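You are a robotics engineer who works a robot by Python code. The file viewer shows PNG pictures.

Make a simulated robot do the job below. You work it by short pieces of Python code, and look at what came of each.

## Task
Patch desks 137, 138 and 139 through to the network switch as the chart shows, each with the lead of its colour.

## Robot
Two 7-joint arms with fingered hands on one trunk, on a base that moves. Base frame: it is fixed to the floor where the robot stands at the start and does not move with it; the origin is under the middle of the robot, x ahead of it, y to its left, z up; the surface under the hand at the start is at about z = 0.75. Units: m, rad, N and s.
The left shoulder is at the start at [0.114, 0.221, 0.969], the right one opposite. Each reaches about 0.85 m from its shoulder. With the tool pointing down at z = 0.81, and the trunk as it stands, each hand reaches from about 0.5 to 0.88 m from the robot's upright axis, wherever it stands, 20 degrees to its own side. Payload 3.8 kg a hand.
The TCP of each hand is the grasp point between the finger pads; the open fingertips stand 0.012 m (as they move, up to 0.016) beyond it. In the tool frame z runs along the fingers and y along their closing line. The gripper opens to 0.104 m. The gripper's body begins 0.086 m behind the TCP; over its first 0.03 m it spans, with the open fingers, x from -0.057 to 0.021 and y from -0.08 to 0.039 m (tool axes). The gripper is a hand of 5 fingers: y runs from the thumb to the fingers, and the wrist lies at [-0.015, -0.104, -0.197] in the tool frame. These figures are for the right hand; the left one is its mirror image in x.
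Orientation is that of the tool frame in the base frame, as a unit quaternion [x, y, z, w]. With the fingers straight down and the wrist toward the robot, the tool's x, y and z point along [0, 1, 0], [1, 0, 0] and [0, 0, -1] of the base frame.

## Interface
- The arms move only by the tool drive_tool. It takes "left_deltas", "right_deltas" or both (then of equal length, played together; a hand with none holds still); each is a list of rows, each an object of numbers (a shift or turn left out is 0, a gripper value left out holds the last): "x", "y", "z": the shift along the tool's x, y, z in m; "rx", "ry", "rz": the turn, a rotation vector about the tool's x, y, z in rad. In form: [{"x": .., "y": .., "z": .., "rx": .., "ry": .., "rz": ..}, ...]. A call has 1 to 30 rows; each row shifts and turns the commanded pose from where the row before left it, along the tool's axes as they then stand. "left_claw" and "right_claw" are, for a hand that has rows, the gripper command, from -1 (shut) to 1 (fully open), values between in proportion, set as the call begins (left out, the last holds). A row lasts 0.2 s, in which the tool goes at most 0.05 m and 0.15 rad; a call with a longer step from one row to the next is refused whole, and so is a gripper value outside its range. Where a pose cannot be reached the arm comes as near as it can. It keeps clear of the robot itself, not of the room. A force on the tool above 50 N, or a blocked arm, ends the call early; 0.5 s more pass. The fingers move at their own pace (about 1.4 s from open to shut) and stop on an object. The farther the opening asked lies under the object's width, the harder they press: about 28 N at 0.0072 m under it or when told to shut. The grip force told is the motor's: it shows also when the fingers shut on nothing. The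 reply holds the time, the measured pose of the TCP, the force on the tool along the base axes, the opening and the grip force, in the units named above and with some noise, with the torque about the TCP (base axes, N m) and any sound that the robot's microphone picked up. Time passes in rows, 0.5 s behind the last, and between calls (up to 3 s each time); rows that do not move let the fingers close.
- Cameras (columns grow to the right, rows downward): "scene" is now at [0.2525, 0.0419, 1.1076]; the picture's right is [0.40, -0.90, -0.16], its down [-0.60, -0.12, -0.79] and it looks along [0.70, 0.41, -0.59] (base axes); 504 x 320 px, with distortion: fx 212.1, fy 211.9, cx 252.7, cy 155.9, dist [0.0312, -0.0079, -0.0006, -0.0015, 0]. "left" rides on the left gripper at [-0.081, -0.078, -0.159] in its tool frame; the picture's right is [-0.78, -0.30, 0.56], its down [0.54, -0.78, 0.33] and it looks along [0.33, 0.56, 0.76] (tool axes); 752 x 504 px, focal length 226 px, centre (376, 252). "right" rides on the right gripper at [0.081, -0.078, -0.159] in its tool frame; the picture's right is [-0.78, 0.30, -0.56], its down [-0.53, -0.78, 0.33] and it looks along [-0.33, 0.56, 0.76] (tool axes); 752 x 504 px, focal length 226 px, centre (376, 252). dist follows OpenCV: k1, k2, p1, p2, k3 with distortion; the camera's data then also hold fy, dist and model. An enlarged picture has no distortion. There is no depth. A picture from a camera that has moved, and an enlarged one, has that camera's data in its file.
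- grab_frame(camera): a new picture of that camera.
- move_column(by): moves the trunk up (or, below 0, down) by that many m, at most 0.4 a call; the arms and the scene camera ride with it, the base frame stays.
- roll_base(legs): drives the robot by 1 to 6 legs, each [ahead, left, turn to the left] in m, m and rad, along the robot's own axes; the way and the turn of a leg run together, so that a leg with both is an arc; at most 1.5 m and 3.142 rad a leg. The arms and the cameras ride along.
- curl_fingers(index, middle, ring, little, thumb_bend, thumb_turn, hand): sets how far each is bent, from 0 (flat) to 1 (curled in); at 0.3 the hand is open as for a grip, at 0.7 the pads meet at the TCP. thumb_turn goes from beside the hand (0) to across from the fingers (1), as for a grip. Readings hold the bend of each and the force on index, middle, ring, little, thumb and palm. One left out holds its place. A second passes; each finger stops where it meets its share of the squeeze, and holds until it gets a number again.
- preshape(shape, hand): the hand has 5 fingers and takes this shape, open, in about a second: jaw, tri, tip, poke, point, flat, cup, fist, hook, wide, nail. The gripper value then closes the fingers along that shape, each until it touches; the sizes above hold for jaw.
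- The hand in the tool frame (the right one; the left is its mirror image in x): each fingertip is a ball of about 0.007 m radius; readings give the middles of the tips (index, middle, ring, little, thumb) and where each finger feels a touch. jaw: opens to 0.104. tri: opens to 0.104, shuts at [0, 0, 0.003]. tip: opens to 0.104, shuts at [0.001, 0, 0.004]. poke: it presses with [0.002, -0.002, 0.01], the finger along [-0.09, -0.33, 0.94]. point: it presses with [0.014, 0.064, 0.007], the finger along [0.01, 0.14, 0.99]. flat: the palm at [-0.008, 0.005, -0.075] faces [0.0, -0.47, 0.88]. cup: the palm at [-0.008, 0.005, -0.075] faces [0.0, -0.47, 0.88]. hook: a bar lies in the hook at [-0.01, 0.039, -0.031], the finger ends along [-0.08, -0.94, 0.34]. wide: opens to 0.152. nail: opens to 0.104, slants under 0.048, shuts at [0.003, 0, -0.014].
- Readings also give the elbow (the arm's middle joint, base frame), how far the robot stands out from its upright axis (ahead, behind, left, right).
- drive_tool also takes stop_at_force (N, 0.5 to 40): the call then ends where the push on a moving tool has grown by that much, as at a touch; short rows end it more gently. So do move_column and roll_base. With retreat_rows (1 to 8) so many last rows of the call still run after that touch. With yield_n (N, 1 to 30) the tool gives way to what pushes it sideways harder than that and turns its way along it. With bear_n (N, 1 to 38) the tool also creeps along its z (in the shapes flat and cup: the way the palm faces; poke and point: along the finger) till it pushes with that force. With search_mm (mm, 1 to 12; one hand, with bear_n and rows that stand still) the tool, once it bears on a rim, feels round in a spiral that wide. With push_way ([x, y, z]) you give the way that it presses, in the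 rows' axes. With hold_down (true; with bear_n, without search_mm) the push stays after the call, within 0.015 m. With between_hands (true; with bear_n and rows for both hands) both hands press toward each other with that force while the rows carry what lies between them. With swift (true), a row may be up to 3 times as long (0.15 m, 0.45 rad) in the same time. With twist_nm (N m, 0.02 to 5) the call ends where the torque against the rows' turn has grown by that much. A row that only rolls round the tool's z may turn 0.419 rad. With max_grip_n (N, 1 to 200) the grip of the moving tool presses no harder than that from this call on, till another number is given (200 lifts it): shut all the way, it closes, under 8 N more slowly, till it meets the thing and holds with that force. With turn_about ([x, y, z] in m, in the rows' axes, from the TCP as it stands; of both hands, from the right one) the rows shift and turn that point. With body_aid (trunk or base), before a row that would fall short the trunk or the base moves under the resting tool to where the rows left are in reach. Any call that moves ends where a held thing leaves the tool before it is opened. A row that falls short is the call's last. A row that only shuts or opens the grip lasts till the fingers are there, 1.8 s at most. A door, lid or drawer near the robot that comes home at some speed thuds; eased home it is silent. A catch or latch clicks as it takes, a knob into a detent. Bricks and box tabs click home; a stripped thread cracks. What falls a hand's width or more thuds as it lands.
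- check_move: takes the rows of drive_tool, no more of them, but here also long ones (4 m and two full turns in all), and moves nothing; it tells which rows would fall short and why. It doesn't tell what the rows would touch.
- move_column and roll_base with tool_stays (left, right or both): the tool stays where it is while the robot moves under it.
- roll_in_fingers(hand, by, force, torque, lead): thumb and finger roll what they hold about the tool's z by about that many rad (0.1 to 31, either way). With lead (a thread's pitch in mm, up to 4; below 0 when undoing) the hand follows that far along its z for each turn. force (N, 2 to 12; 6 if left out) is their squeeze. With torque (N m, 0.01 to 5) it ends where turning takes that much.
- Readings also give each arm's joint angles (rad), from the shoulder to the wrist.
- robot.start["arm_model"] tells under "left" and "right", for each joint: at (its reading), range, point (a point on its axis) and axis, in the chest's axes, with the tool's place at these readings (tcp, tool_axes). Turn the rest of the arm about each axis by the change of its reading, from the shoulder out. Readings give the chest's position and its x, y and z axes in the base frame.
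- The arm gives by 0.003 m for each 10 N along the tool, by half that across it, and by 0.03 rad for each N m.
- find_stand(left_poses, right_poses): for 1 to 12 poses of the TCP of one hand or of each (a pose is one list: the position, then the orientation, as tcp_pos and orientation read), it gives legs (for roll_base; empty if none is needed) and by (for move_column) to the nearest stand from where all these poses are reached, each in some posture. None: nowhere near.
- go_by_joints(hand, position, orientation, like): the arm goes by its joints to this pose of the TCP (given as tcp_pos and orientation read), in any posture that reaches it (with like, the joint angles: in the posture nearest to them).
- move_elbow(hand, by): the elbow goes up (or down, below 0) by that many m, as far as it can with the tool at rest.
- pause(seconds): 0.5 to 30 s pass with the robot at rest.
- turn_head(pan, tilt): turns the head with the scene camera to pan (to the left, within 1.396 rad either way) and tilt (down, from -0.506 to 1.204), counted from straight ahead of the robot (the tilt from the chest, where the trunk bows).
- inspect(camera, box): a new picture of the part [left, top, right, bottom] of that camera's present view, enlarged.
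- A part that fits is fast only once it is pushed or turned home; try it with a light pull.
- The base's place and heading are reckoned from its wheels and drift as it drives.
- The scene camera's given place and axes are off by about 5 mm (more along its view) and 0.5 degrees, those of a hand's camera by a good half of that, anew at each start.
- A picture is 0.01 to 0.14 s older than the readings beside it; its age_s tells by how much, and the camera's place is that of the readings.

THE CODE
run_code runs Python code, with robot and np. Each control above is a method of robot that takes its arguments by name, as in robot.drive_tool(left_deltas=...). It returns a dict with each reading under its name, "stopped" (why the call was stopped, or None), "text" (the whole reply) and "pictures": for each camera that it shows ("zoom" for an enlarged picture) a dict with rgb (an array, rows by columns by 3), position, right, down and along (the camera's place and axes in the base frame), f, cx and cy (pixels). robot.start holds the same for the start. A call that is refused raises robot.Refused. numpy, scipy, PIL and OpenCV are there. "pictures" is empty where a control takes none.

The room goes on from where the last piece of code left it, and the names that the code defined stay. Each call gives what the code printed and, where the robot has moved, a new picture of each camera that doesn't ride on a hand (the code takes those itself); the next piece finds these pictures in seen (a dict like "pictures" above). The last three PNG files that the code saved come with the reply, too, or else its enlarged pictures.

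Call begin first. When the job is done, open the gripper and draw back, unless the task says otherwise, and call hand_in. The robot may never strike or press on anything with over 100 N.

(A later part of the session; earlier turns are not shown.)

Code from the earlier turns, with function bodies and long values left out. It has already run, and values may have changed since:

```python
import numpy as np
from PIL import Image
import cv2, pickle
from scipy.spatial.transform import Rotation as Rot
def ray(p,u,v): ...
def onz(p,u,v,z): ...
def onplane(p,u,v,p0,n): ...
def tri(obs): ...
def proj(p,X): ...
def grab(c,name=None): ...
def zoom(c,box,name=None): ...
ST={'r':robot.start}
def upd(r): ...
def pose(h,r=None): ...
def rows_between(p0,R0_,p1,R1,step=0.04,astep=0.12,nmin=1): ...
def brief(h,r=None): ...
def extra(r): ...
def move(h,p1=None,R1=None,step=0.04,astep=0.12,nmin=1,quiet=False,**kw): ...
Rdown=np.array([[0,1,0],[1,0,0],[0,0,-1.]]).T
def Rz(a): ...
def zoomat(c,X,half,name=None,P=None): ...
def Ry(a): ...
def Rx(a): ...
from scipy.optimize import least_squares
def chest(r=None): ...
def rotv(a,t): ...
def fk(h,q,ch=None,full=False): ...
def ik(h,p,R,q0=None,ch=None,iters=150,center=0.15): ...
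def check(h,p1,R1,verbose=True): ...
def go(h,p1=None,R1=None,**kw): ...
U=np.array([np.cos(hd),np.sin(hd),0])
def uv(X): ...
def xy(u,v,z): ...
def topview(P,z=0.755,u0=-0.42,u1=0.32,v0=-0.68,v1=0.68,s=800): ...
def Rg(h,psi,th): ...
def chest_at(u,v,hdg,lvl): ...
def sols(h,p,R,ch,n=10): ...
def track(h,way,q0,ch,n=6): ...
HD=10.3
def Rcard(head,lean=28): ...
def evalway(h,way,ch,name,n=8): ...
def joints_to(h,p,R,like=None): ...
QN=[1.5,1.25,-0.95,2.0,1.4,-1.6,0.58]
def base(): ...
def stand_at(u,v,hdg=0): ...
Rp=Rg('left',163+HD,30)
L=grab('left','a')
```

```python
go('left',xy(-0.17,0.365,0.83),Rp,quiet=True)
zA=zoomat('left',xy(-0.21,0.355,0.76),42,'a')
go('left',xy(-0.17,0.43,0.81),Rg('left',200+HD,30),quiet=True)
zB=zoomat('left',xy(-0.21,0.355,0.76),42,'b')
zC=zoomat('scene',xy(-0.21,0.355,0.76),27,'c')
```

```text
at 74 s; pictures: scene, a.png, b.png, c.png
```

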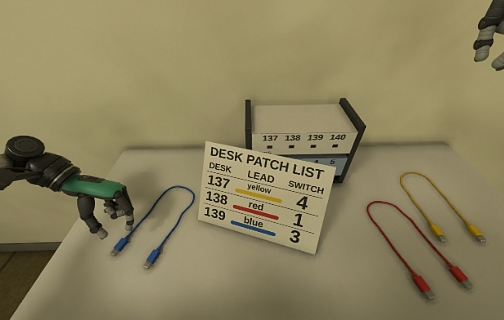

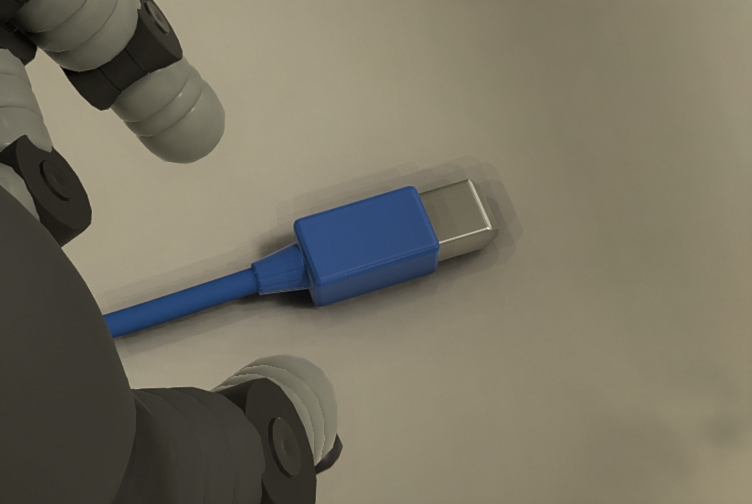

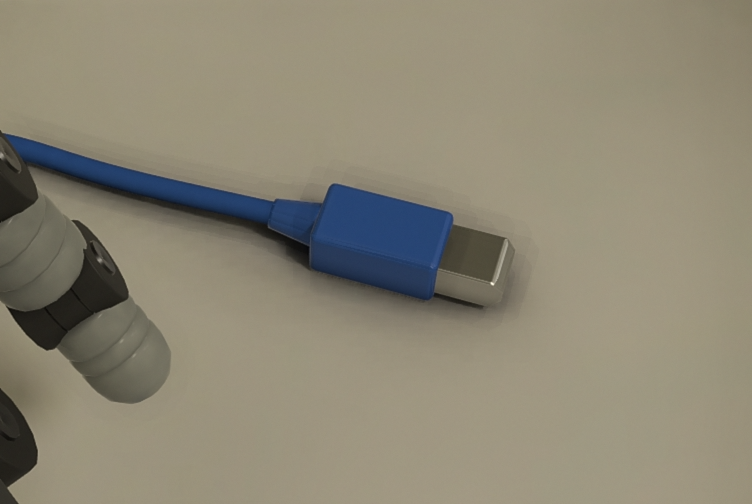

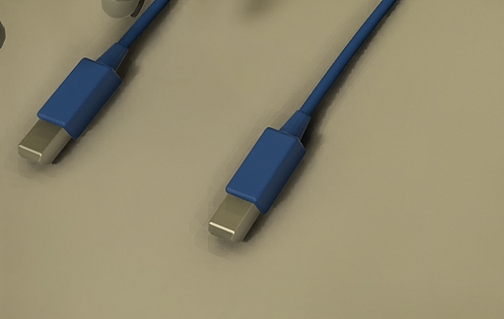

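```python
from scipy.spatial import ConvexHull
from scipy.ndimage import map_coordinates,gaussian_filter
DIM=dict(L=0.026,W=0.015,T=0.011,r=0.0013,Lt=0.012,Wt=0.0116,Tt=0.0075)
_n=120;_i=np.arange(_n)+0.5;_ph=np.arccos(1-2*_i/_n);_th=np.pi*(1+5**.5)*_i
SPH=np.c_[np.cos(_th)*np.sin(_ph),np.sin(_th)*np.sin(_ph),np.cos(_ph)]
SPH=np.vstack([SPH,np.eye(3),-np.eye(3)])
def projN(P,X):
    X=np.asarray(X,float)-P['position'];d=X@P['along']
    x=X@P['right']/d;y=X@P['down']/d
    if P.get('dist') is not None:
        k1,k2,p1,p2,k3=P['dist'];r2=x*x+y*y;s=1+k1*r2+k2*r2*r2
        x,y=x*s+2*p1*x*y+p2*(r2+2*x*x),y*s+p1*(r2+2*y*y)+2*p2*x*y
    return np.stack([P['cx']+P['f']*x,P['cy']+P.get('fy',P['f'])*y],-1)
SG=np.array([[a,b,c] for a in(-1,1) for b in(-1,1) for c in(-1,1)],float)
def body_pts(D): return (SG[:,None,:]*(np.array([D['L'],D['W'],D['T']])/2-D['r'])+D['r']*SPH[None]).reshape(-1,3)
def tip_pts(D,c=0.0009):
    o=[]
    for b in(-1,1):
        for cc in(-1,1):
            for (dy,dz) in((0.0005,0),(0,0.0005)):
                o+=[[D['L']/2,b*(D['Wt']/2-dy),cc*(D['Tt']/2-dz)],[D['L']/2+D['Lt']-c,b*(D['Wt']/2-dy),cc*(D['Tt']/2-dz)],[D['L']/2+D['Lt'],b*(D['Wt']/2-c-dy),cc*(D['Tt']/2-c-dz)]]
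    return np.array(o)
def boot_pts(D):
    a=np.linspace(0,2*np.pi,16,endpoint=False)
    return np.vstack([np.c_[np.full(16,-D['L']/2),0.0048*np.cos(a),0.0048*np.sin(a)],np.c_[np.full(16,-D['L']/2-0.009),0.0032*np.cos(a),0.0032*np.sin(a)]])
def hull2(P,pts,c,R):
    q=projN(P,pts@R.T+c);h=ConvexHull(q).vertices;return q[h],h
def overlay(P,c,R,D=None,name=None,im=None):
    D=D or DIM;im=P['rgb'].copy() if im is None else im
    for pts,col in((body_pts(D),(0,255,0)),(tip_pts(D),(255,0,255))):
        q,_=hull2(P,pts,c,R);cv2.polylines(im,[np.round(q*16).astype(np.int32)],True,col,1,cv2.LINE_AA,4)
    if name: Image.fromarray(im).save(name+'.png')
    return im
def colmask(rgb,col):
    f=rgb.astype(float)+4;s=f.sum(2);r,g,b=f[...,0]/s,f[...,1]/s,f[...,2]/s
    if col=='blue': m=(b-r+0.02)/0.25
    elif col=='red': m=(r-g-0.08)/0.25
    else: m=(0.24-b)/0.13
    return np.clip(m,0,1)
def inside(q,pt,margin=0):
    return cv2.pointPolygonTest(q.astype('f4').reshape(-1,1,2),(float(pt[0]),float(pt[1])),True)>-margin
def samples(P,c,R,D,col,rng_,usetip=True):
    out=[];cam=R.T@(P['position']-c)
    qb,hb=hull2(P,body_pts(D),c,R);qt,ht=hull2(P,tip_pts(D),c,R);qo,ho=hull2(P,boot_pts(D),c,R)
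    if '_m'+col not in P:
        P['_m'+col]=gaussian_filter(colmask(P['rgb'],col),0.8);P['_g']=gaussian_filter(np.log(P['rgb'].astype(float).mean(2)+10),0.8)
    H,W=P['_g'].shape;ts=np.arange(-rng_,rng_+0.01,0.25)
    for part,(q,h) in enumerate(((qb,hb),(qt,ht))):
        if part==1 and not usetip: continue
        for i in range(len(q)):
            a,b=q[i],q[(i+1)%len(q)];ln=np.linalg.norm(b-a)
            if ln<8: continue
            t=(b-a)/ln;n=np.array([t[1],-t[0]])
            for s in np.arange(3,ln-2,4.):
                x=a+t*s
                if not(rng_<x[0]<W-rng_-1 and rng_<x[1]<H-rng_-1): continue
                if part==0:
                    if inside(qo,x,3) or (cam[0]>D['L']/2 and inside(qt,x,3)): continue
                    pr=np.mean([map_coordinates(P['_m'+col],((x+k*t)[None]+ts[:,None]*n)[:,::-1].T,order=1) for k in(-1.5,0,1.5)],0)
                    g=-np.gradient(pr);j=np.argmax(g)
                    if pr[:4].mean()<0.5 or pr[-4:].mean()>0.4: continue
                    # skip where a finger hides the body
                    if P.get('_occ') is not None and P['_occ'][int(x[1]),int(x[0])]: continue
                else:
                    if inside(qb,x,3): continue
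                    if P.get('_occ') is not None and P['_occ'][int(x[1]),int(x[0])]: continue
                    pr=np.mean([map_coordinates(P['_g'],((x+k*t)[None]+ts[:,None]*n)[:,::-1].T,order=1) for k in(-1.5,0,1.5)],0)
                    g=np.abs(np.gradient(pr))*np.exp(-0.5*(ts/rng_)**2);j=np.argmax(g)
                    if g[j]<0.006: continue
                out.append((part,h[i],h[(i+1)%len(q)],s/ln,x+ts[j]*n,n))
    return out
def fitplug(Ps,c,R,col,free=(0,1,2,3,4,5),dims=(),D=None,rngs=(14,9,5,3,3),usetip=True,prior=None,verbose=True,shift=False):
    D=dict(D or DIM);c=np.array(c,float);R=R.copy()
    for rg in rngs:
        SS=[samples(P,c,R,D,col,rg,usetip and rg<=5) for P in Ps]
        def unpack(x):
            d=np.zeros(6);d[list(free)]=x[:len(free)]
            D2=dict(D)
            for k,nm in enumerate(dims): D2[nm]=D[nm]+x[len(free)+k]*1e-3
            return c+R@d[:3]*1e-3,R@Rot.from_rotvec(d[3:]*0.05).as_matrix(),D2
        def res(x):
            c2,R2,D2=unpack(x);pts=(body_pts(D2),tip_pts(D2));o=[]
            for P,S in zip(Ps,SS):
                if not S: continue
                qq=[projN(P,p@R2.T+c2) for p in pts]
                o+=[((qq[pa][i]*(1-s)+qq[pa][j]*s)-y)@n for pa,i,j,s,y,n in S]
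            o+=list(0.05*x)
            if prior is not None: o+=list(prior(c2,R2))
            return np.array(o)
        sol=least_squares(res,np.zeros(len(free)+len(dims)),loss='soft_l1' if rg>4 else 'cauchy',f_scale=0.8)
        c,R,D=unpack(sol.x)
    if verbose: print('fit n',[len(S) for S in SS],'mad px',round(float(np.median(np.abs(sol.fun))),2),'c',uv(c),'ypr',(Rot.from_matrix(R).as_euler('ZYX',degrees=True)-[HD,0,0]).round(1),{k:round(D[k]*1000,2) for k in dims})
    return c,R,D
a,_=tri([(zA,296,222),(zB,333,186)]);b,_=tri([(zA,437,245),(zB,440,268)])
d,_=tri([(zA,312,280),(zB,314,236)])
c0=(a+b)/2-[0,0,0.0055];ps=np.degrees(np.arctan2((b-d)[1],(b-d)[0]));print(a,b,d,ps)
cB,RB,D=fitplug([zA,zB],c0,Rz(ps),'blue',dims=('L','W','T','Lt','Wt','Tt'))
overlay(zA,cB,RB,D,'a');overlay(zB,cB,RB,D,'b');overlay(zC,cB,RB,D,'c');
```

```text
[0.463  0.6224 0.7639] [0.4402 0.6378 0.7619] [0.4652 0.6334 0.7611] 170.1606252818633
fit n [113, 95] mad px 0.02 c [-0.2099  0.351   0.7587] ypr [160.6  -0.4   0.3] {'L': np.float64(25.25), 'W': np.float64(14.47), 'T': np.float64(12.81), 'Lt': np.float64(11.25), 'Wt': np.float64(11.6), 'Tt': np.float64(8.85)}
at 74 s; pictures: a.png, b.png, c.png
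```

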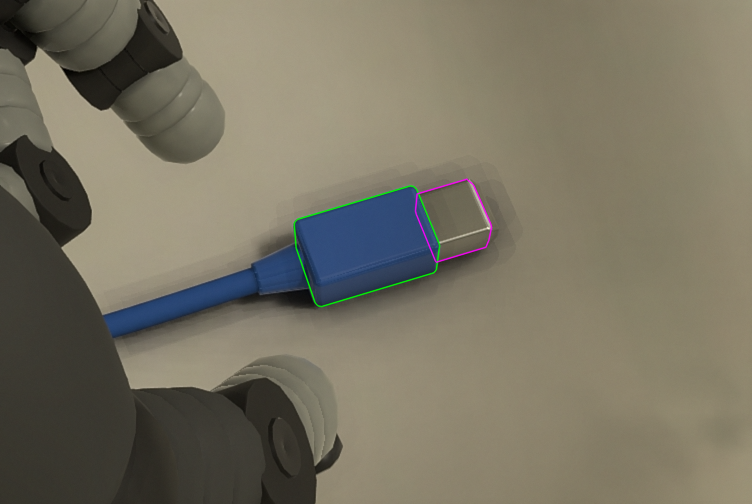

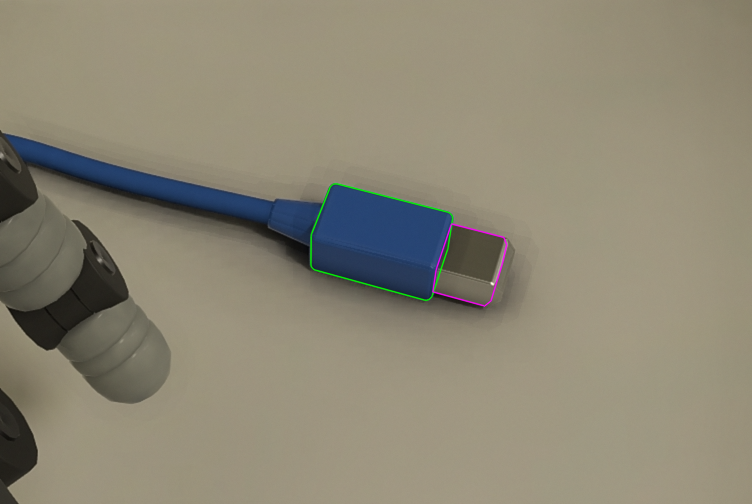

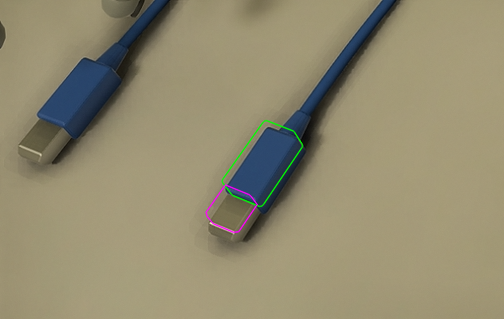

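```python
DIM.update(L=0.0254,W=0.0146,T=0.0127,Lt=0.0122,Wt=0.0116,Tt=0.0086)
PIN=np.array([0,-0.0005,0.0034])
def drawtips(P,h,im,r=None,rad=0.0072):
    r=r or ST['r'];p,R=pose(h,r)
    for i in (0,4):
        X=p+R@np.array(r[h+'_fingertips'][i]);q=projN(P,X+rad*SPH);q=q[ConvexHull(q).vertices]
        cv2.polylines(im,[np.round(q*16).astype(np.int32)],True,(255,255,0),1,cv2.LINE_AA,4)
    return im
def heading(R): return np.degrees(np.arctan2(R[1,0],R[0,0]))
def grasp_pose(h,c,R,back=0.003,th=30,dz=0.0):
    Rt=Rg(h,heading(R),th);ax=R[:,0].copy();ax[2]=0;ax/=np.linalg.norm(ax)
    return c-ax*back+np.array([0,0,dz])-Rt@PIN,Rt
def settle(h,p,R,n=2,tol=0.0004):
    for i in range(n):
        a,b=pose(h)
        if np.linalg.norm(a-p)<tol and Rot.from_matrix(b.T@R).magnitude()<0.005: break
        move(h,p,R,quiet=True)
    a,b=pose(h);print('settled err mm',((a-p)*1000).round(1),'deg',round(np.degrees(Rot.from_matrix(b.T@R).magnitude()),2))
pg,Rt=grasp_pose('left',cB,RB)
go('left',pg+[0,0,0.05],Rt,quiet=True)
go('left',pg+[0,0,0.018],Rt,quiet=True)
settle('left',pg+[0,0,0.018],Rt)
z=zoomat('left',cB,42);im=overlay(z,cB,RB);Image.fromarray(drawtips(z,'left',im)).save('a.png')
z=zoomat('scene',cB,27);im=overlay(z,cB,RB);Image.fromarray(drawtips(z,'left',im)).save('b.png')
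print(ST['r']['left_fingertips'])
```

```text
settled err mm [-1.  -0.7 -0.6] deg 0.15
[[-0.0009, 0.0226, 0.0041], [0.0091, -0.0033, -0.0468], [0.0249, -0.0066, -0.055], [0.0356, -0.0096, -0.0616], [-0.0002, -0.0248, 0.0029]]
at 77 s; pictures: scene, a.png, b.png
```

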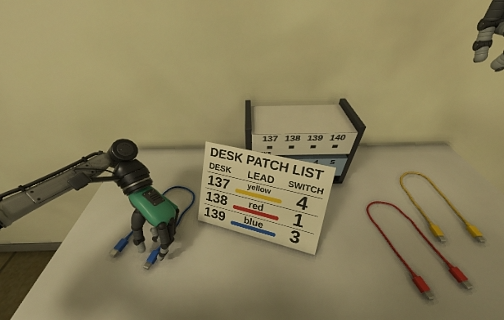

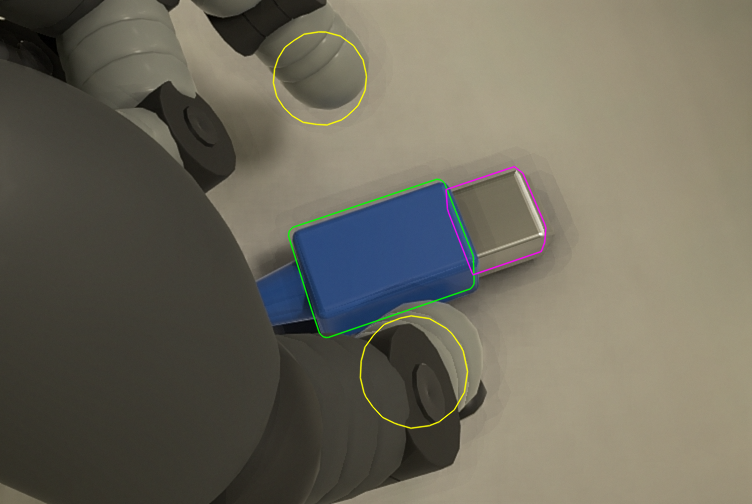

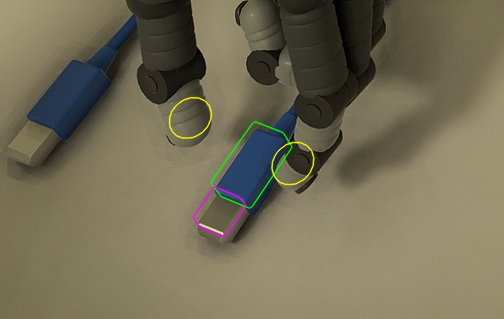

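```python
CAL={'left':dict(t=np.array([-0.001,0.002,0.0]),w=np.zeros(3)),'right':dict(t=np.zeros(3),w=np.zeros(3)),'scene':dict(t=np.zeros(3),w=np.zeros(3))}
def applycal(P,cam=None,cal=None):
    cam=cam or P['cam'];P['cam']=cam
    if 'raw' not in P: P['raw']=(np.array(P['position']),Rot.from_matrix(np.array([P['right'],P['down'],P['along']]).T).as_matrix())
    c=cal or CAL[cam];p,R=P['raw'];R2=R@Rot.from_rotvec(c['w']).as_matrix()
    P['position']=p+R@c['t'];P['right'],P['down'],P['along']=R2.T
    return P
def grab(c,name=None):
    p=applycal(dict(robot.grab_frame(camera=c)['pictures'][c]),c);p['st']=ST['r']
    if name: Image.fromarray(p['rgb']).save(name+'.png')
    return p
def zoom(c,box,name=None):
    p=applycal(dict(robot.inspect(camera=c,box=[int(b) for b in box])['pictures']['zoom']),c);p['st']=ST['r']
    if name: Image.fromarray(p['rgb']).save(name+'.png')
    return p
zN=zoomat('left',cB,42)
applycal(zA,'left');applycal(zB,'left')
cB,RB,_=fitplug([zA,zB],cB,RB,'blue')
pg,Rt=grasp_pose('left',cB,RB)
move('left',pg+[0,0,0.010],Rt,quiet=True)
r=move('left',pg+[0,0,-0.004],Rt,step=0.001,stop_at_force=2.0)
p,R=pose('left');print('pinch z',(p+R@PIN)[2],'plug z',cB[2],r['left_finger forces'],r['left_fingertips'])
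z=zoomat('left',cB,42);im=overlay(z,cB,RB);Image.fromarray(drawtips(z,'left',im)).save('a.png')
z=zoomat('scene',cB,27,'b')
```

```text
fit n [116, 96] mad px 0.28 c [-0.2087  0.351   0.7554] ypr [161.6   1.5  -1.2] {}
   >> left joints allow a turn about the tool's z of: [1.745, -4.189]
   >> stopped in row 10 (left hand): the force on the tool changed by as much as was asked; the commanded pose now lies on the row's line, as far along as the tool got
left t 80.4 p [0.4571 0.629  0.7627] F [-0.5, -0.5, 2.2] M [-0.04, -0.01, -0.02] w 0.0341 g 0.2 stop: stopped in row 10 (left hand): the force on the tool changed by as much as was asked; the commanded pose now lies on the row's line, as far along as the tool got
   err mm [-0.8928 -0.86    8.3752] deg 0.14
pinch z 0.7597595502458889 plug z 0.7553803321094988 [1.5, 0.0, 0.0, 0.0, 0.2, 0.0] [[0.0003, 0.023, 0.004], [0.0091, -0.0033, -0.0468], [0.0249, -0.0066, -0.055], [0.0356, -0.0096, -0.0616], [-0.0002, -0.0248, 0.0029]]
at 80 s; pictures: scene, a.png, b.png
```

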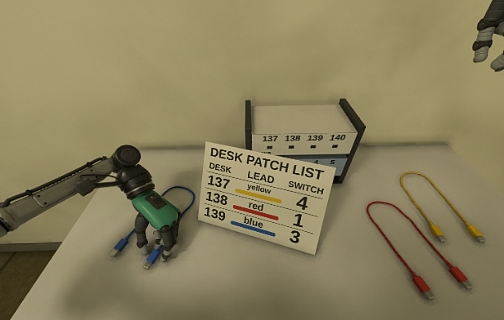

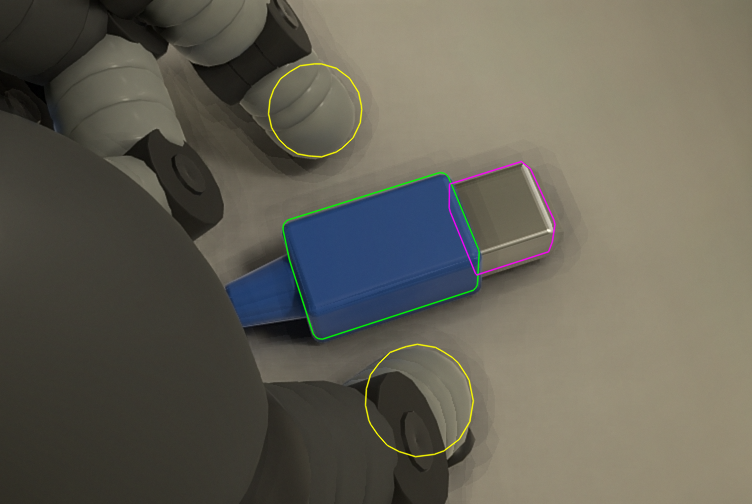

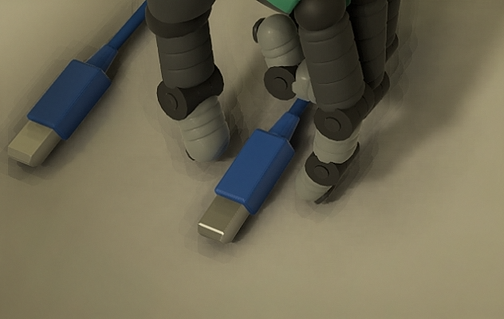

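```python
def rel(h,d,R1=None,**kw):
    p,R=pose(h);return move(h,p+np.array(d,float),R1,**kw)
rel('left',[0,0,0.0015],quiet=True)
upd(robot.drive_tool(left_deltas=[{}]*3,left_claw=-0.6))
print(ST['r']['left_fingertips'],ST['r']['left_finger forces'])
r=rel('left',[0,0,-0.006],step=0.0007,stop_at_force=2.5)
p,R=pose('left');print('pinch z',(p+R@PIN)[2],r['left_finger forces'],r['left_fingertips'])
r=upd(robot.drive_tool(left_deltas=[{}]*6,left_claw=-1,max_grip_n=15));extra(r);brief('left');print(r['left_finger forces'],r['left_fingertips'])
z=zoomat('left',cB,42);im=overlay(z,cB,RB);Image.fromarray(drawtips(z,'left',im)).save('a.png')
r=rel('left',[0,0,0.02],step=0.005);print(r['left_finger forces'],r['left_fingertips'])
z=zoomat('left',cB+[0,0,0.02],42,'b')
z2=zoomat('scene',cB+[0,0,0.02],27,'c')
```

```text
[[-0.0004, 0.0169, 0.004], [0.0082, -0.0043, -0.0475], [0.0249, -0.0066, -0.055], [0.0356, -0.0096, -0.0616], [-0.0001, -0.0189, 0.0028]] [0.0, 0.0, 0.0, 0.1, 0.1, 0.0]
   >> left joints allow a turn about the tool's z of: [1.745, -4.189]
   >> stopped in row 4 (left hand): the force on the tool changed by as much as was asked; the commanded pose now lies on the row's line, as far along as the tool got
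left t 83.3 p [0.4579 0.6299 0.7627] F [0.1, -0.4, 1.4] M [0.03, 0.0, 0.02] w 0.0208 g 0.0 stop: stopped in row 4 (left hand): the force on the tool changed by as much as was asked; the commanded pose now lies on the row's line, as far along as the tool got
   err mm [ 1.5 -0.3  4.2] deg 0.0
pinch z 0.7597554771218321 [0.3, 0.0, 0.0, 0.0, 1.2, 0.0] [[-0.0004, 0.0169, 0.004], [0.0082, -0.0043, -0.0475], [0.0249, -0.0066, -0.055], [0.0356, -0.0096, -0.0616], [0.0005, -0.018, 0.0027]]
   >> left joints allow a turn about the tool's z of: [1.745, -4.189]
left t 85.0 p [0.4566 0.6293 0.7632] F [0.5, -0.1, -0.2] M [0.0, 0.03, 0.0] w 0.0126 g 7.0 stop: None
[6.0, 0.1, 0.0, 0.0, 6.3, 0.0] [[-0.0011, 0.0114, 0.0035], [0.0083, -0.0032, -0.0551], [0.0244, -0.0071, -0.063], [0.0365, -0.0077, -0.0692], [0.0001, -0.0134, 0.0026]]
   >> left joints allow a turn about the tool's z of: [1.745, -4.189]
left t 86.5 p [0.458  0.6302 0.7826] F [-0.6, -1.2, -0.3] M [0.04, -0.01, -0.03] w 0.0124 g 6.6 stop: None
   err mm [ 1.4  0.9 -0.6] deg 0.0
[5.4, 0.1, 0.0, 0.0, 5.4, 0.0] [[-0.0011, 0.0114, 0.0035], [0.0081, -0.0022, -0.0594], [0.025, -0.0049, -0.0658], [0.0377, -0.0048, -0.071], [0.0001, -0.0146, 0.0036]]
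at 87 s; pictures: scene, a.png, b.png, c.png
```

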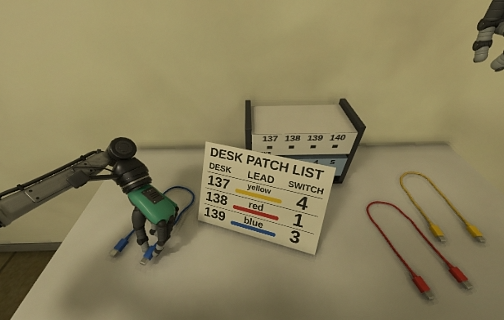

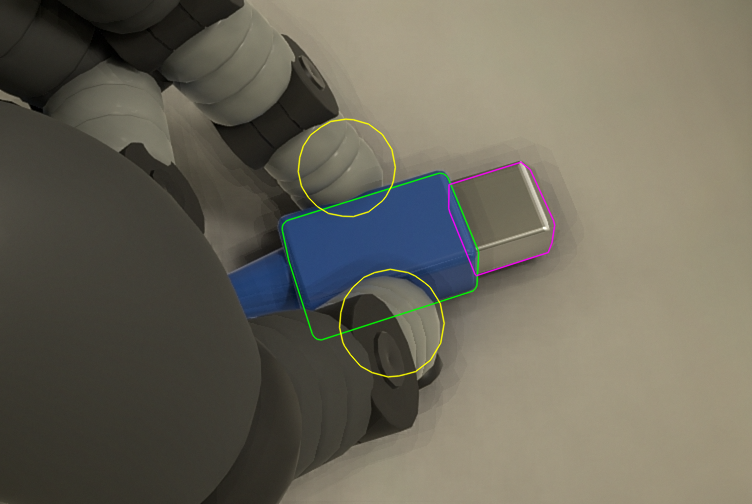

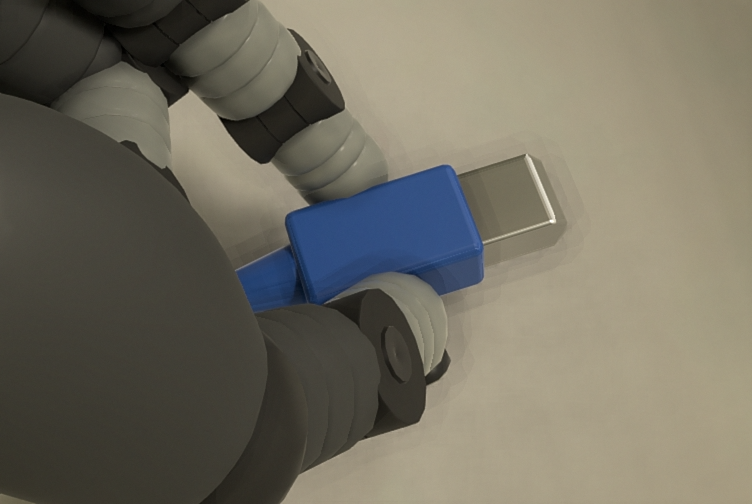

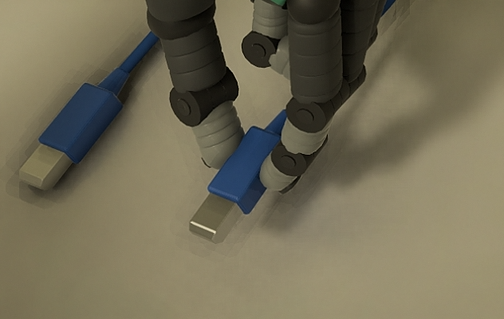

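```python
def occl(P,h,which=(4,),rad=0.0085):
    r=P['st'];p,R=pose(h,r);m=np.zeros(P['rgb'].shape[:2],np.uint8)
    for i in which:
        t=np.array(r[h+'_fingertips'][i]);sg=-1 if i==4 else 1
        pts=np.vstack([t+rad*SPH,t+[0,sg*0.008,-0.02]+(rad+0.002)*SPH])
        q=projN(P,pts@R.T+p);q=q[ConvexHull(q).vertices];cv2.fillConvexPoly(m,np.round(q).astype(np.int32),1)
    P['_occ']=m.astype(bool);return P
def nominal_inhand(h,th=30,back=0.003):
    Rt=Rg(h,0,th);return PIN+Rt.T@np.array([back,0,-0.0033]),Rt.T
INH={}
def inhand(h,col,name='a',th=30,init=None,rngs=(14,9,5,3,3),wd=1500):
    p,R=pose(h);c0,R0_=init or INH.get(h) or nominal_inhand(h,th)
    z=occl(zoomat(h,p+R@(c0+R0_[:,0]*0.005),42),h)
    ft=np.array(ST['r'][h+'_fingertips']);mid=(ft[0]+ft[4])/2
    def prior(c,Rp): # body lies between the tips
        cl=R.T@(c-p);return [wd*((cl-mid)@(R.T@Rp)[:,1])]
    c,Rp,_=fitplug([z],p+R@c0,R@R0_,col,prior=prior,rngs=rngs)
    cl,Rl=R.T@(c-p),R.T@Rp;INH[h]=(cl,Rl)
    print('  pinch in plug frame mm',(Rl.T@(mid-cl)*1000).round(1),'turn vs nominal (yaw,pitch,roll)',Rot.from_matrix(nominal_inhand(h,th)[1].T@Rl).as_euler('ZYX',degrees=True).round(1))
    im=overlay(z,c,Rp);Image.fromarray(im).save(name+'.png');return c,Rp,z
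c,Rp,z=inhand('left','blue','a')
r=upd(robot.drive_tool(left_deltas=[{}]*8,left_claw=-1,max_grip_n=200));extra(r);brief('left');print(r['left_finger forces'],r['left_fingertips'])
c,Rp,z=inhand('left','blue','b')
z2=zoomat('scene',c,27);overlay(z2,c,Rp,name='c');
```

```text
fit n [129] mad px 0.19 c [-0.209   0.3517  0.7799] ypr [160.1  -1.4   1.9] {}
  pinch in plug frame mm [-3. -1. -0.] turn vs nominal (yaw,pitch,roll) [-1.5 -1.4  2. ]
   >> left joints allow a turn about the tool's z of: [1.745, -4.189]
left t 88.4 p [0.458  0.63   0.7824] F [0.7, -0.1, -0.4] M [0.02, -0.03, 0.02] w 0.0118 g 12.4 stop: None
[11.9, 0.1, 0.0, 0.0, 11.9, 0.0] [[-0.0011, 0.0114, 0.0035], [0.0081, -0.0022, -0.0594], [0.025, -0.0049, -0.0658], [0.0377, -0.0048, -0.071], [-0.0007, -0.0136, 0.0025]]
fit n [124] mad px 0.2 c [-0.2093  0.3514  0.7799] ypr [159.8  -2.2   1.4] {}
  pinch in plug frame mm [-3.1 -0.7  0.5] turn vs nominal (yaw,pitch,roll) [-1.8 -2.2  1.5]
at 88 s; pictures: scene, a.png, b.png, c.png
```

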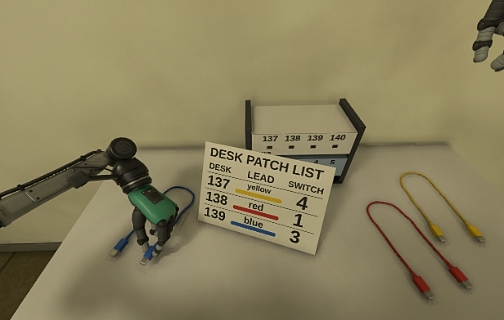

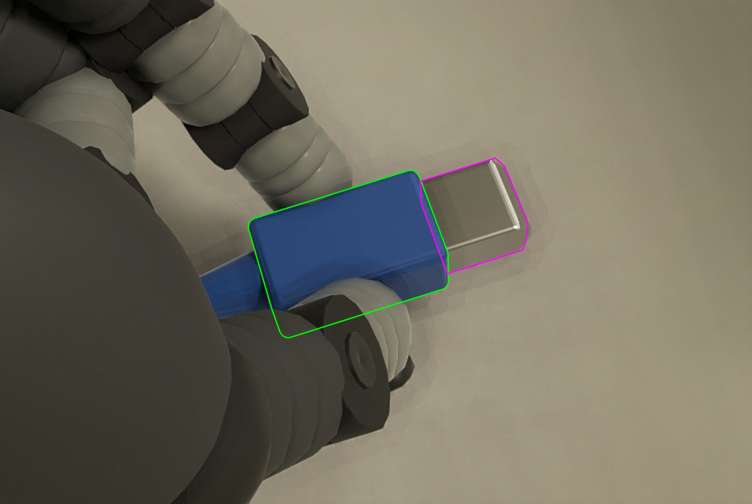

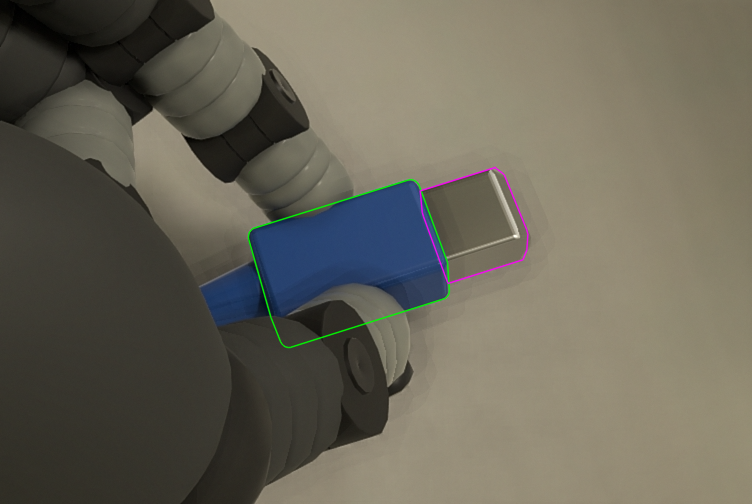

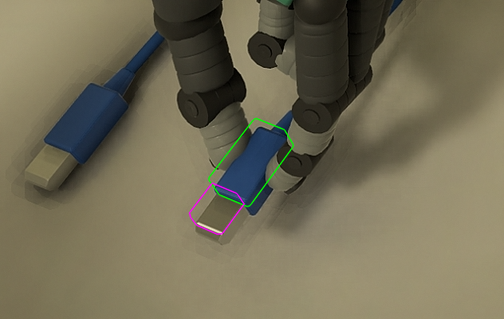

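```python
go('left',xy(-0.275,0.32,0.79),Rg('left',200+HD,30),step=0.02,astep=0.08)
S=grab('scene','a')
print(check('left',xy(-0.275,0.19,0.79),Rg('left',245+HD,30)))
```

```text
>> left joints allow a turn about the tool's z of: [2.618, -3.142]
left t 90.7 p [0.3935 0.5883 0.7918] F [0.4, 0.4, 1.3] M [0.02, -0.03, 0.01] w 0.0118 g 13.2 stop: None
   err mm [-0.2149 -0.3726  1.8   ] deg 0.32
every row is in reach
True
at 91 s; pictures: scene, a.png
```

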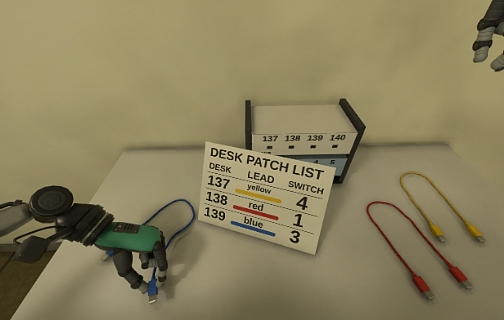

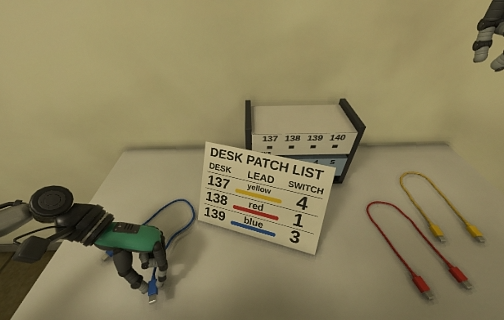

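```python
go('left',xy(-0.275,0.17,0.79),Rg('left',250+HD,30),step=0.02,astep=0.08)
print(ST['r']['left_joint angles'],uv(ST['r']['left_elbow']))
c,Rp,z=inhand('left','blue','a')
S=grab('scene');Image.fromarray(topview(S,z=0.752)).save('b.png')
L=grab('left','c')
```

```text
>> left joints allow a turn about the tool's z of: [0.349, 0.0]
left t 93.3 p [0.4206 0.4426 0.7909] F [0.3, 0.0, 0.2] M [0.01, -0.01, -0.01] w 0.0118 g 12.5 stop: None
   err mm [0.0648 1.5102 0.9   ] deg 0.41
[0.555, 1.199, -1.063, 2.499, 0.522, -0.73, 1.21] [-0.4668  0.6075  0.9964]
fit n [30] mad px 0.11 c [-0.2894  0.1708  0.8152] ypr [-135.2  -45.7   38.3] {}
  pinch in plug frame mm [-24.8   0.  -15.9] turn vs nominal (yaw,pitch,roll) [-25.2 -45.5  37.9]
at 93 s; pictures: scene, a.png, b.png, c.png
```

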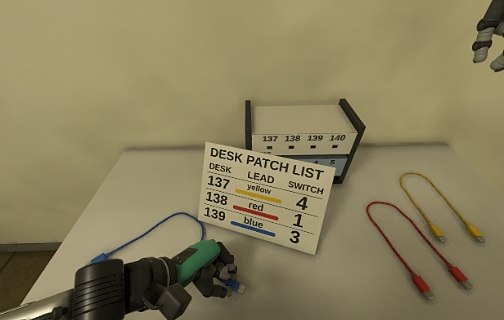

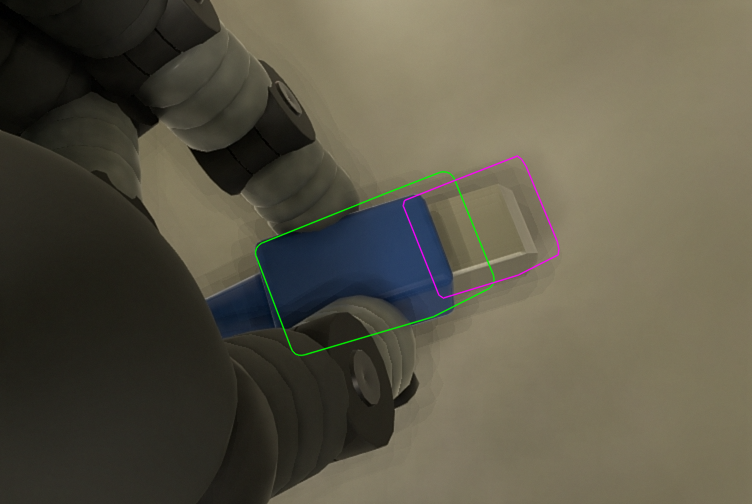

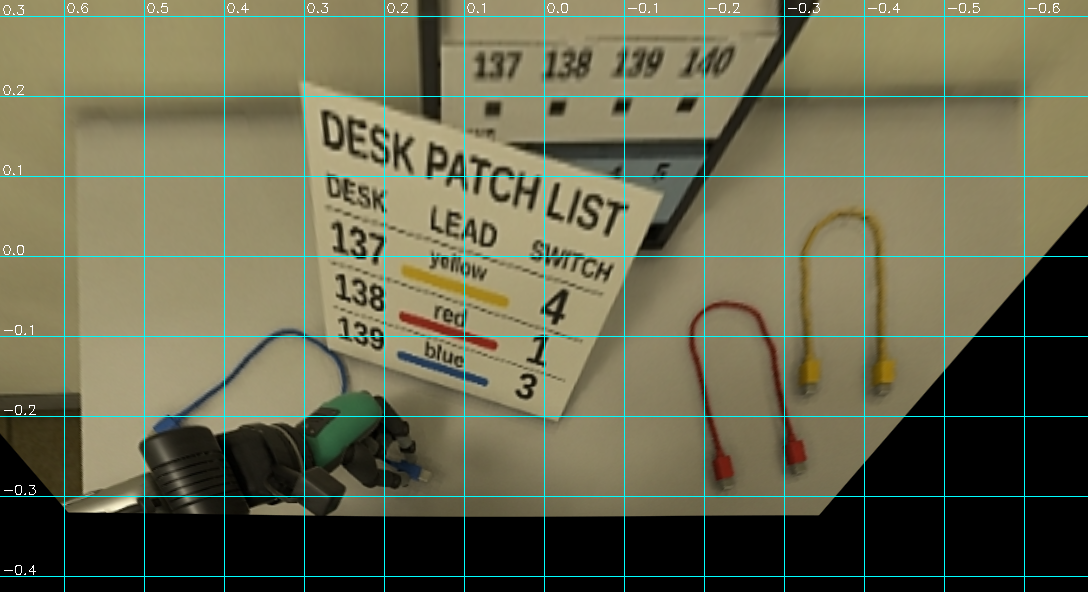

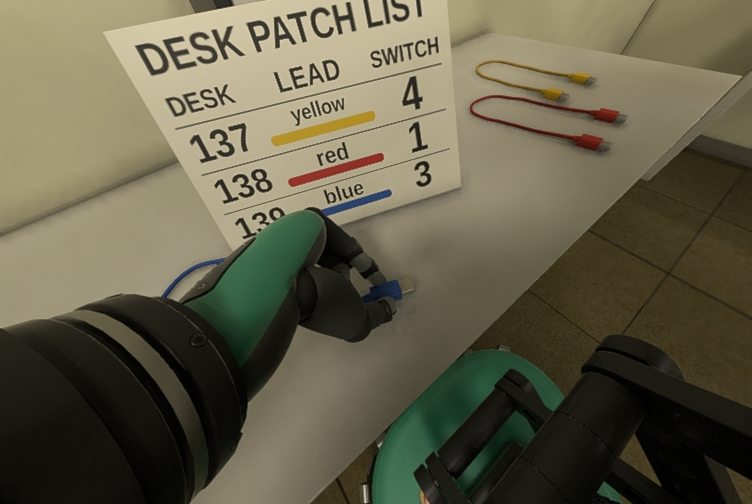

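```python
print(ST['r']['left_fingertips'],ST['r']['left_finger forces'])
def coarse(P,c,R,col,rng_=45):
    m=colmask(P['rgb'],col)*2-1
    if P.get('_occ') is not None: m[P['_occ']]=0
    q,_=hull2(P,body_pts(DIM),c,R);t=np.zeros(m.shape,np.uint8);cv2.fillConvexPoly(t,np.round(q).astype(np.int32),1)
    ys,xs=np.nonzero(t);y0,y1,x0,x1=ys.min(),ys.max()+1,xs.min(),xs.max()+1
    mp=cv2.copyMakeBorder(m.astype('f4'),rng_,rng_,rng_,rng_,cv2.BORDER_CONSTANT,value=0)
    s=cv2.matchTemplate(mp[y0:y1+2*rng_,x0:x1+2*rng_],t[y0:y1,x0:x1].astype('f4'),cv2.TM_CCORR)
    j=np.unravel_index(np.argmax(s),s.shape);dy,dx=j[0]-rng_,j[1]-rng_
    u,v=projN(P,c[None])[0];o,d=ray(P,u+dx,v+dy)
    return o+d*np.linalg.norm(c-o)
def inhand(h,col,name='a',th=30,init=None,rngs=(9,6,4,3,3),wd=1500):
    p,R=pose(h);c0,R0_=init or nominal_inhand(h,th)
    z=occl(zoomat(h,p+R@(c0+R0_[:,0]*0.005),42),h)
    ft=np.array(ST['r'][h+'_fingertips']);mid=(ft[0]+ft[4])/2
    def prior(c,Rp):
        cl=R.T@(c-p);return [wd*((cl-mid)@(R.T@Rp)[:,1])]
    c=coarse(z,p+R@c0,R@R0_,col)
    c,Rp,_=fitplug([z],c,R@R0_,col,rngs=(8,),free=(0,1,5),verbose=False)
    c,Rp,_=fitplug([z],c,Rp,col,prior=prior,rngs=rngs)
    cl,Rl=R.T@(c-p),R.T@Rp;INH[h]=(cl,Rl)
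    print('  mid',(mid*1000).round(1),'pinch in plug frame mm',(Rl.T@(mid-cl)*1000).round(1),'turn vs nominal (yaw,pitch,roll)',Rot.from_matrix(nominal_inhand(h,th)[1].T@Rl).as_euler('ZYX',degrees=True).round(1))
    im=overlay(z,c,Rp);Image.fromarray(im).save(name+'.png');return c,Rp,z
c,Rp,z=inhand('left','blue','a')
upd(robot.pause(seconds=4))
c,Rp,z=inhand('left','blue','b');print(ST['r']['left_fingertips'],ST['r']['left_finger forces'])
```

```text
[[-0.0011, 0.0114, 0.0035], [0.0081, -0.0022, -0.0594], [0.025, -0.0049, -0.0658], [0.0377, -0.0048, -0.071], [-0.0007, -0.0136, 0.0025]] [11.8, 0.1, 0.1, 0.1, 11.7, 0.0]
fit n [119] mad px 0.26 c [-0.2784  0.1663  0.7859] ypr [-112.9   -4.9    2.6] {}
  mid [-0.9 -1.1  3. ] pinch in plug frame mm [-3.7  0.6  3.2] turn vs nominal (yaw,pitch,roll) [-3.1 -4.6  2.4]
fit n [119] mad px 0.23 c [-0.2782  0.1661  0.7862] ypr [-113.7   -5.5    2.7] {}
  mid [-1.6 -1.7  3.3] pinch in plug frame mm [-3.3 -0.3  3. ] turn vs nominal (yaw,pitch,roll) [-3.8 -5.4  2.4]
[[-0.0022, 0.0103, 0.0045], [0.0081, -0.0022, -0.0594], [0.025, -0.0049, -0.0658], [0.0377, -0.0048, -0.071], [-0.0011, -0.0138, 0.0021]] [11.6, 0.0, 0.1, 0.0, 11.7, 0.1]
at 97 s; pictures: scene, a.png, b.png
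```

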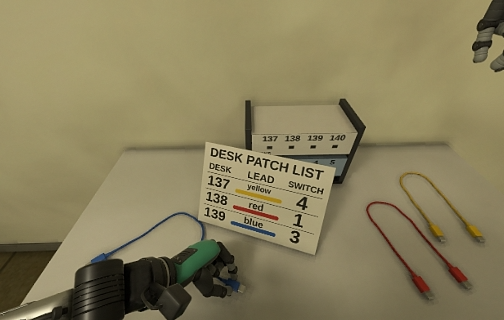

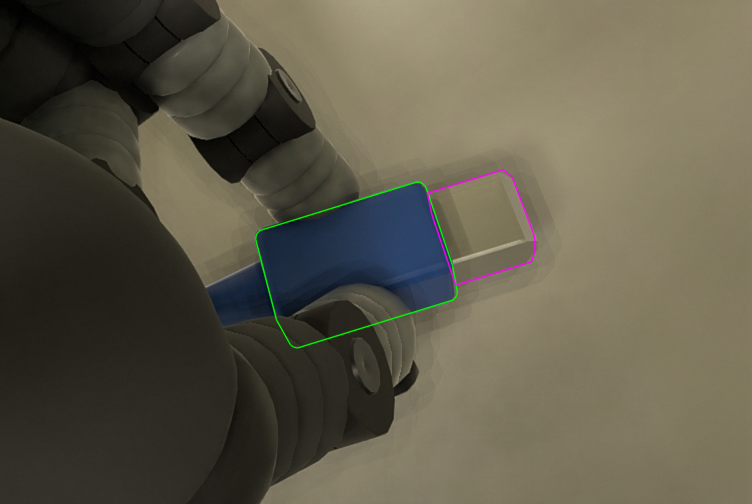

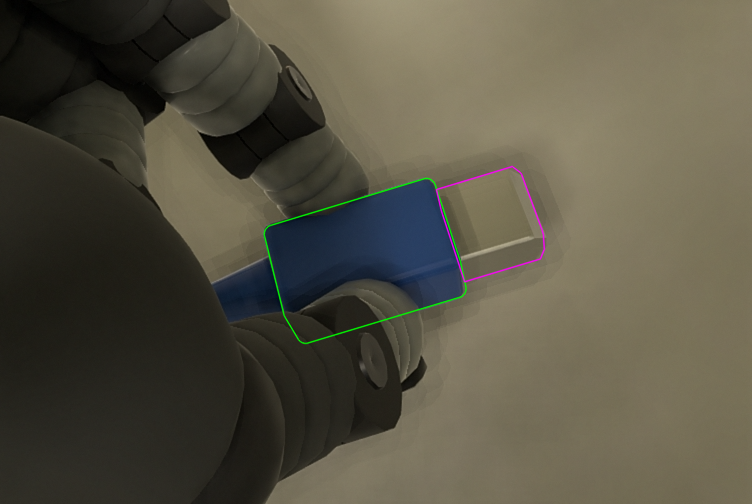

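```python
p,R=pose('left')
move('left',[p[0],p[1],0.769],R,step=0.01,quiet=True)
r=rel('left',[0,0,-0.010],step=0.001,stop_at_force=2.0)
r=upd(robot.drive_tool(left_deltas=[{}]*4,left_claw=-0.4));extra(r)
rel('left',[0,0,0.06],step=0.015)
go('left',xy(-0.2,0.25,1.05),Rg('left',260+HD,15))
S=grab('scene');Image.fromarray(topview(S,z=0.752)).save('b.png')
```

```text
>> left joints allow a turn about the tool's z of: [0.349, -1.92]
   >> stopped in row 8 (left hand): the force on the tool changed by as much as was asked; the commanded pose now lies on the row's line, as far along as the tool got
left t 100.4 p [0.4226 0.4407 0.762 ] F [0.2, -0.1, 1.6] M [-0.02, 0.0, 0.02] w 0.0102 g 12.5 stop: stopped in row 8 (left hand): the force on the tool changed by as much as was asked; the commanded pose now lies on the row's line, as far along as the tool got
   err mm [ 0.9 -1.6  4.9] deg 0.16
   >> left joints allow a turn about the tool's z of: [0.349, -1.92]
   >> left hand out of reach, approached as far as the arm can: row 4 (row 4: joint 4 at its end (1 is at the shoulder); short by 0.012 m and 0.0 rad)
   >> left joints allow a turn about the tool's z of: [0.349, 0.0]
left t 103.7 p [0.421  0.441  0.7984] F [0.1, 0.8, 1.1] M [-0.02, 0.02, 0.01] w 0.0321 g 0.1 stop: None
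   err mm [ -1.6   0.6 -23.8] deg 0.11
left hand would fall short: row 1, 2, 3, 4 (row 1: joint 4 at its end (1 is at the shoulder); short by 0.066 m and 0.07 rad; another posture of the arm reaches the last pose; with body_aid the robot looks for a place from which the rows are in reach)
Traceback (most recent call last):
  File "code33", line 7, in <module>
    go('left',xy(-0.2,0.25,1.05),Rg('left',260+HD,15))
    ~~^^^^^^^^^^^^^^^^^^^^^^^^^^^^^^^^^^^^^^^^^^^^^^^^
  File "code11", line 12, in go
    if not check(h,p1,R1,False): raise RuntimeError('not reachable')
                                 ^^^^^^^^^^^^^^^^^^^^^^^^^^^^^^^^^^^
RuntimeError: not reachable
at 104 s; pictures: scene
```

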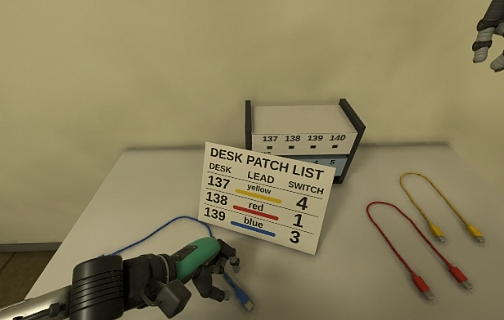

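```python
go('left',xy(-0.26,0.22,0.84),Rg('left',215+HD,30))
go('left',xy(-0.22,0.27,1.05),Rg('left',220+HD,15))
go('left',xy(-0.14,0.25,1.08),Rz(HD)@Rdown)
print(ST['r']['left_joint angles'],uv(ST['r']['left_elbow']))
S=grab('scene');Image.fromarray(topview(S,z=0.752)).save('b.png')
L=grab('left','a')
```

```text
>> left joints allow a turn about the tool's z of: [3.142, -3.491]
left t 105.5 p [0.4275 0.4946 0.8384] F [0.5, 0.5, 0.0] M [0.0, 0.01, -0.02] w 0.0323 g 0.1 stop: None
   err mm [ 1.1466  1.6339 -1.6   ] deg 0.28
   >> left joints allow a turn about the tool's z of: [2.967, -3.316]
left t 107.2 p [0.4559 0.5494 1.0495] F [-0.3, -0.7, 0.1] M [0.01, -0.02, 0.02] w 0.0323 g 0.0 stop: None
   err mm [-0.8687  0.0875 -0.5   ] deg 0.09
   >> left joints allow a turn about the tool's z of: [3.665, -2.443]
left t 109.2 p [0.5407 0.5429 1.0805] F [-0.1, -0.8, -0.4] M [-0.02, -0.02, 0.0] w 0.0323 g 0.0 stop: None
   err mm [ 1.6445 -1.0389  0.5   ] deg 0.34
[1.751, 0.846, -1.028, 2.178, 1.248, -1.827, 1.18] [-0.3162  0.5474  1.1311]
at 109 s; pictures: scene, b.png, a.png
```

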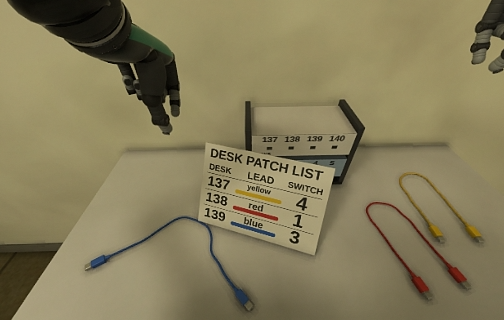

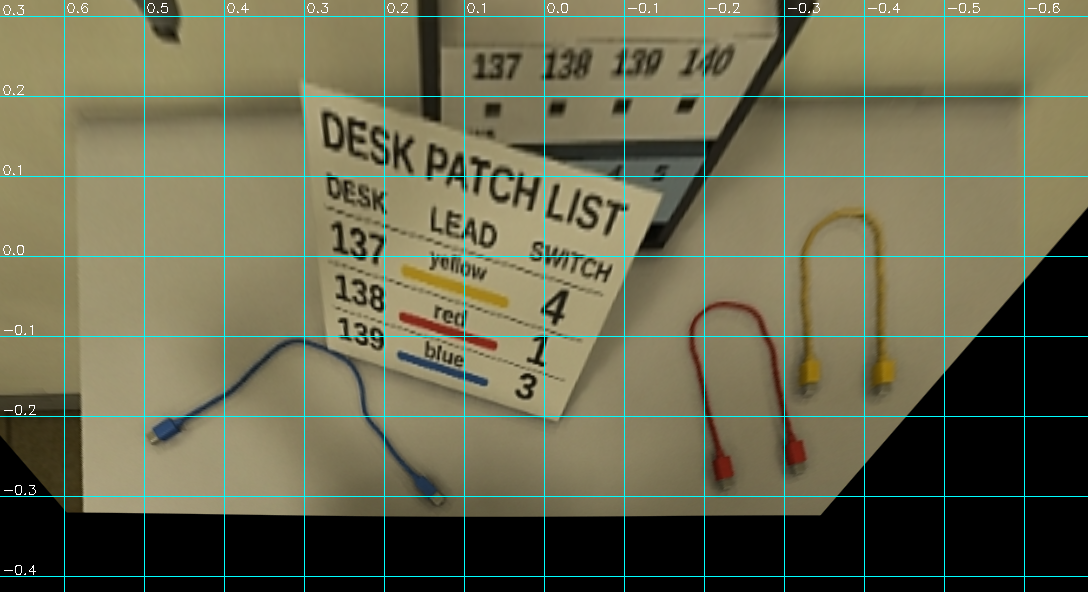

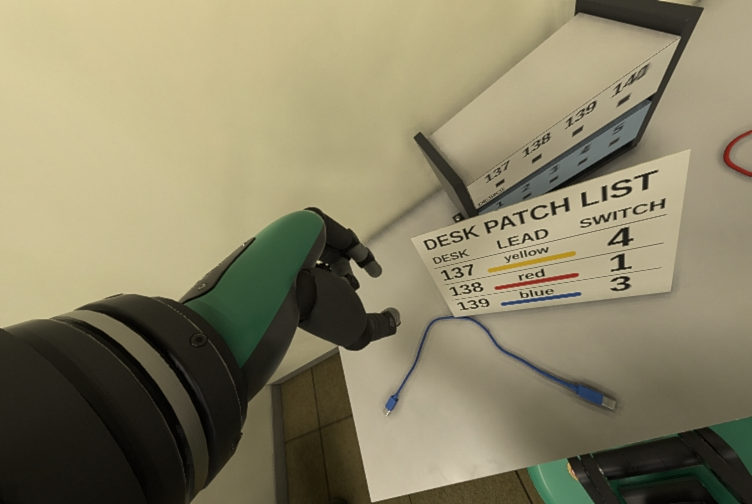

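```python
zL1=zoom('left',[400,120,715,331],'a')
r=upd(robot.preshape(shape='jaw',hand='left'))
upd(robot.drive_tool(left_deltas=[{}]*3,left_claw=-0.25))
print(ST['r']['left_fingertips'],ST['r']['left_width'])
go('left',xy(-0.13,0.13,1.04),Rz(HD-35)@Ry(15)@Rdown)
zL2=grab('left','b')
zS=zoom('scene',[170,95,410,265],'c')
```

```text
[[-0.0059, 0.0263, 0.0043], [0.0108, 0.0253, 0.0036], [0.0264, 0.0272, 0.0008], [0.0436, 0.0287, -0.0124], [-0.0003, -0.0274, 0.0026]] 0.0383
   >> left joints allow a turn about the tool's z of: [1.92, -2.269]
left t 113.6 p [0.5698 0.4282 1.0404] F [-0.2, 0.3, 0.5] M [0.0, -0.04, -0.01] w 0.0384 g 0.1 stop: None
   err mm [-0.5507  0.5392  0.4   ] deg 0.39
at 114 s; pictures: scene, a.png, b.png, c.png
```

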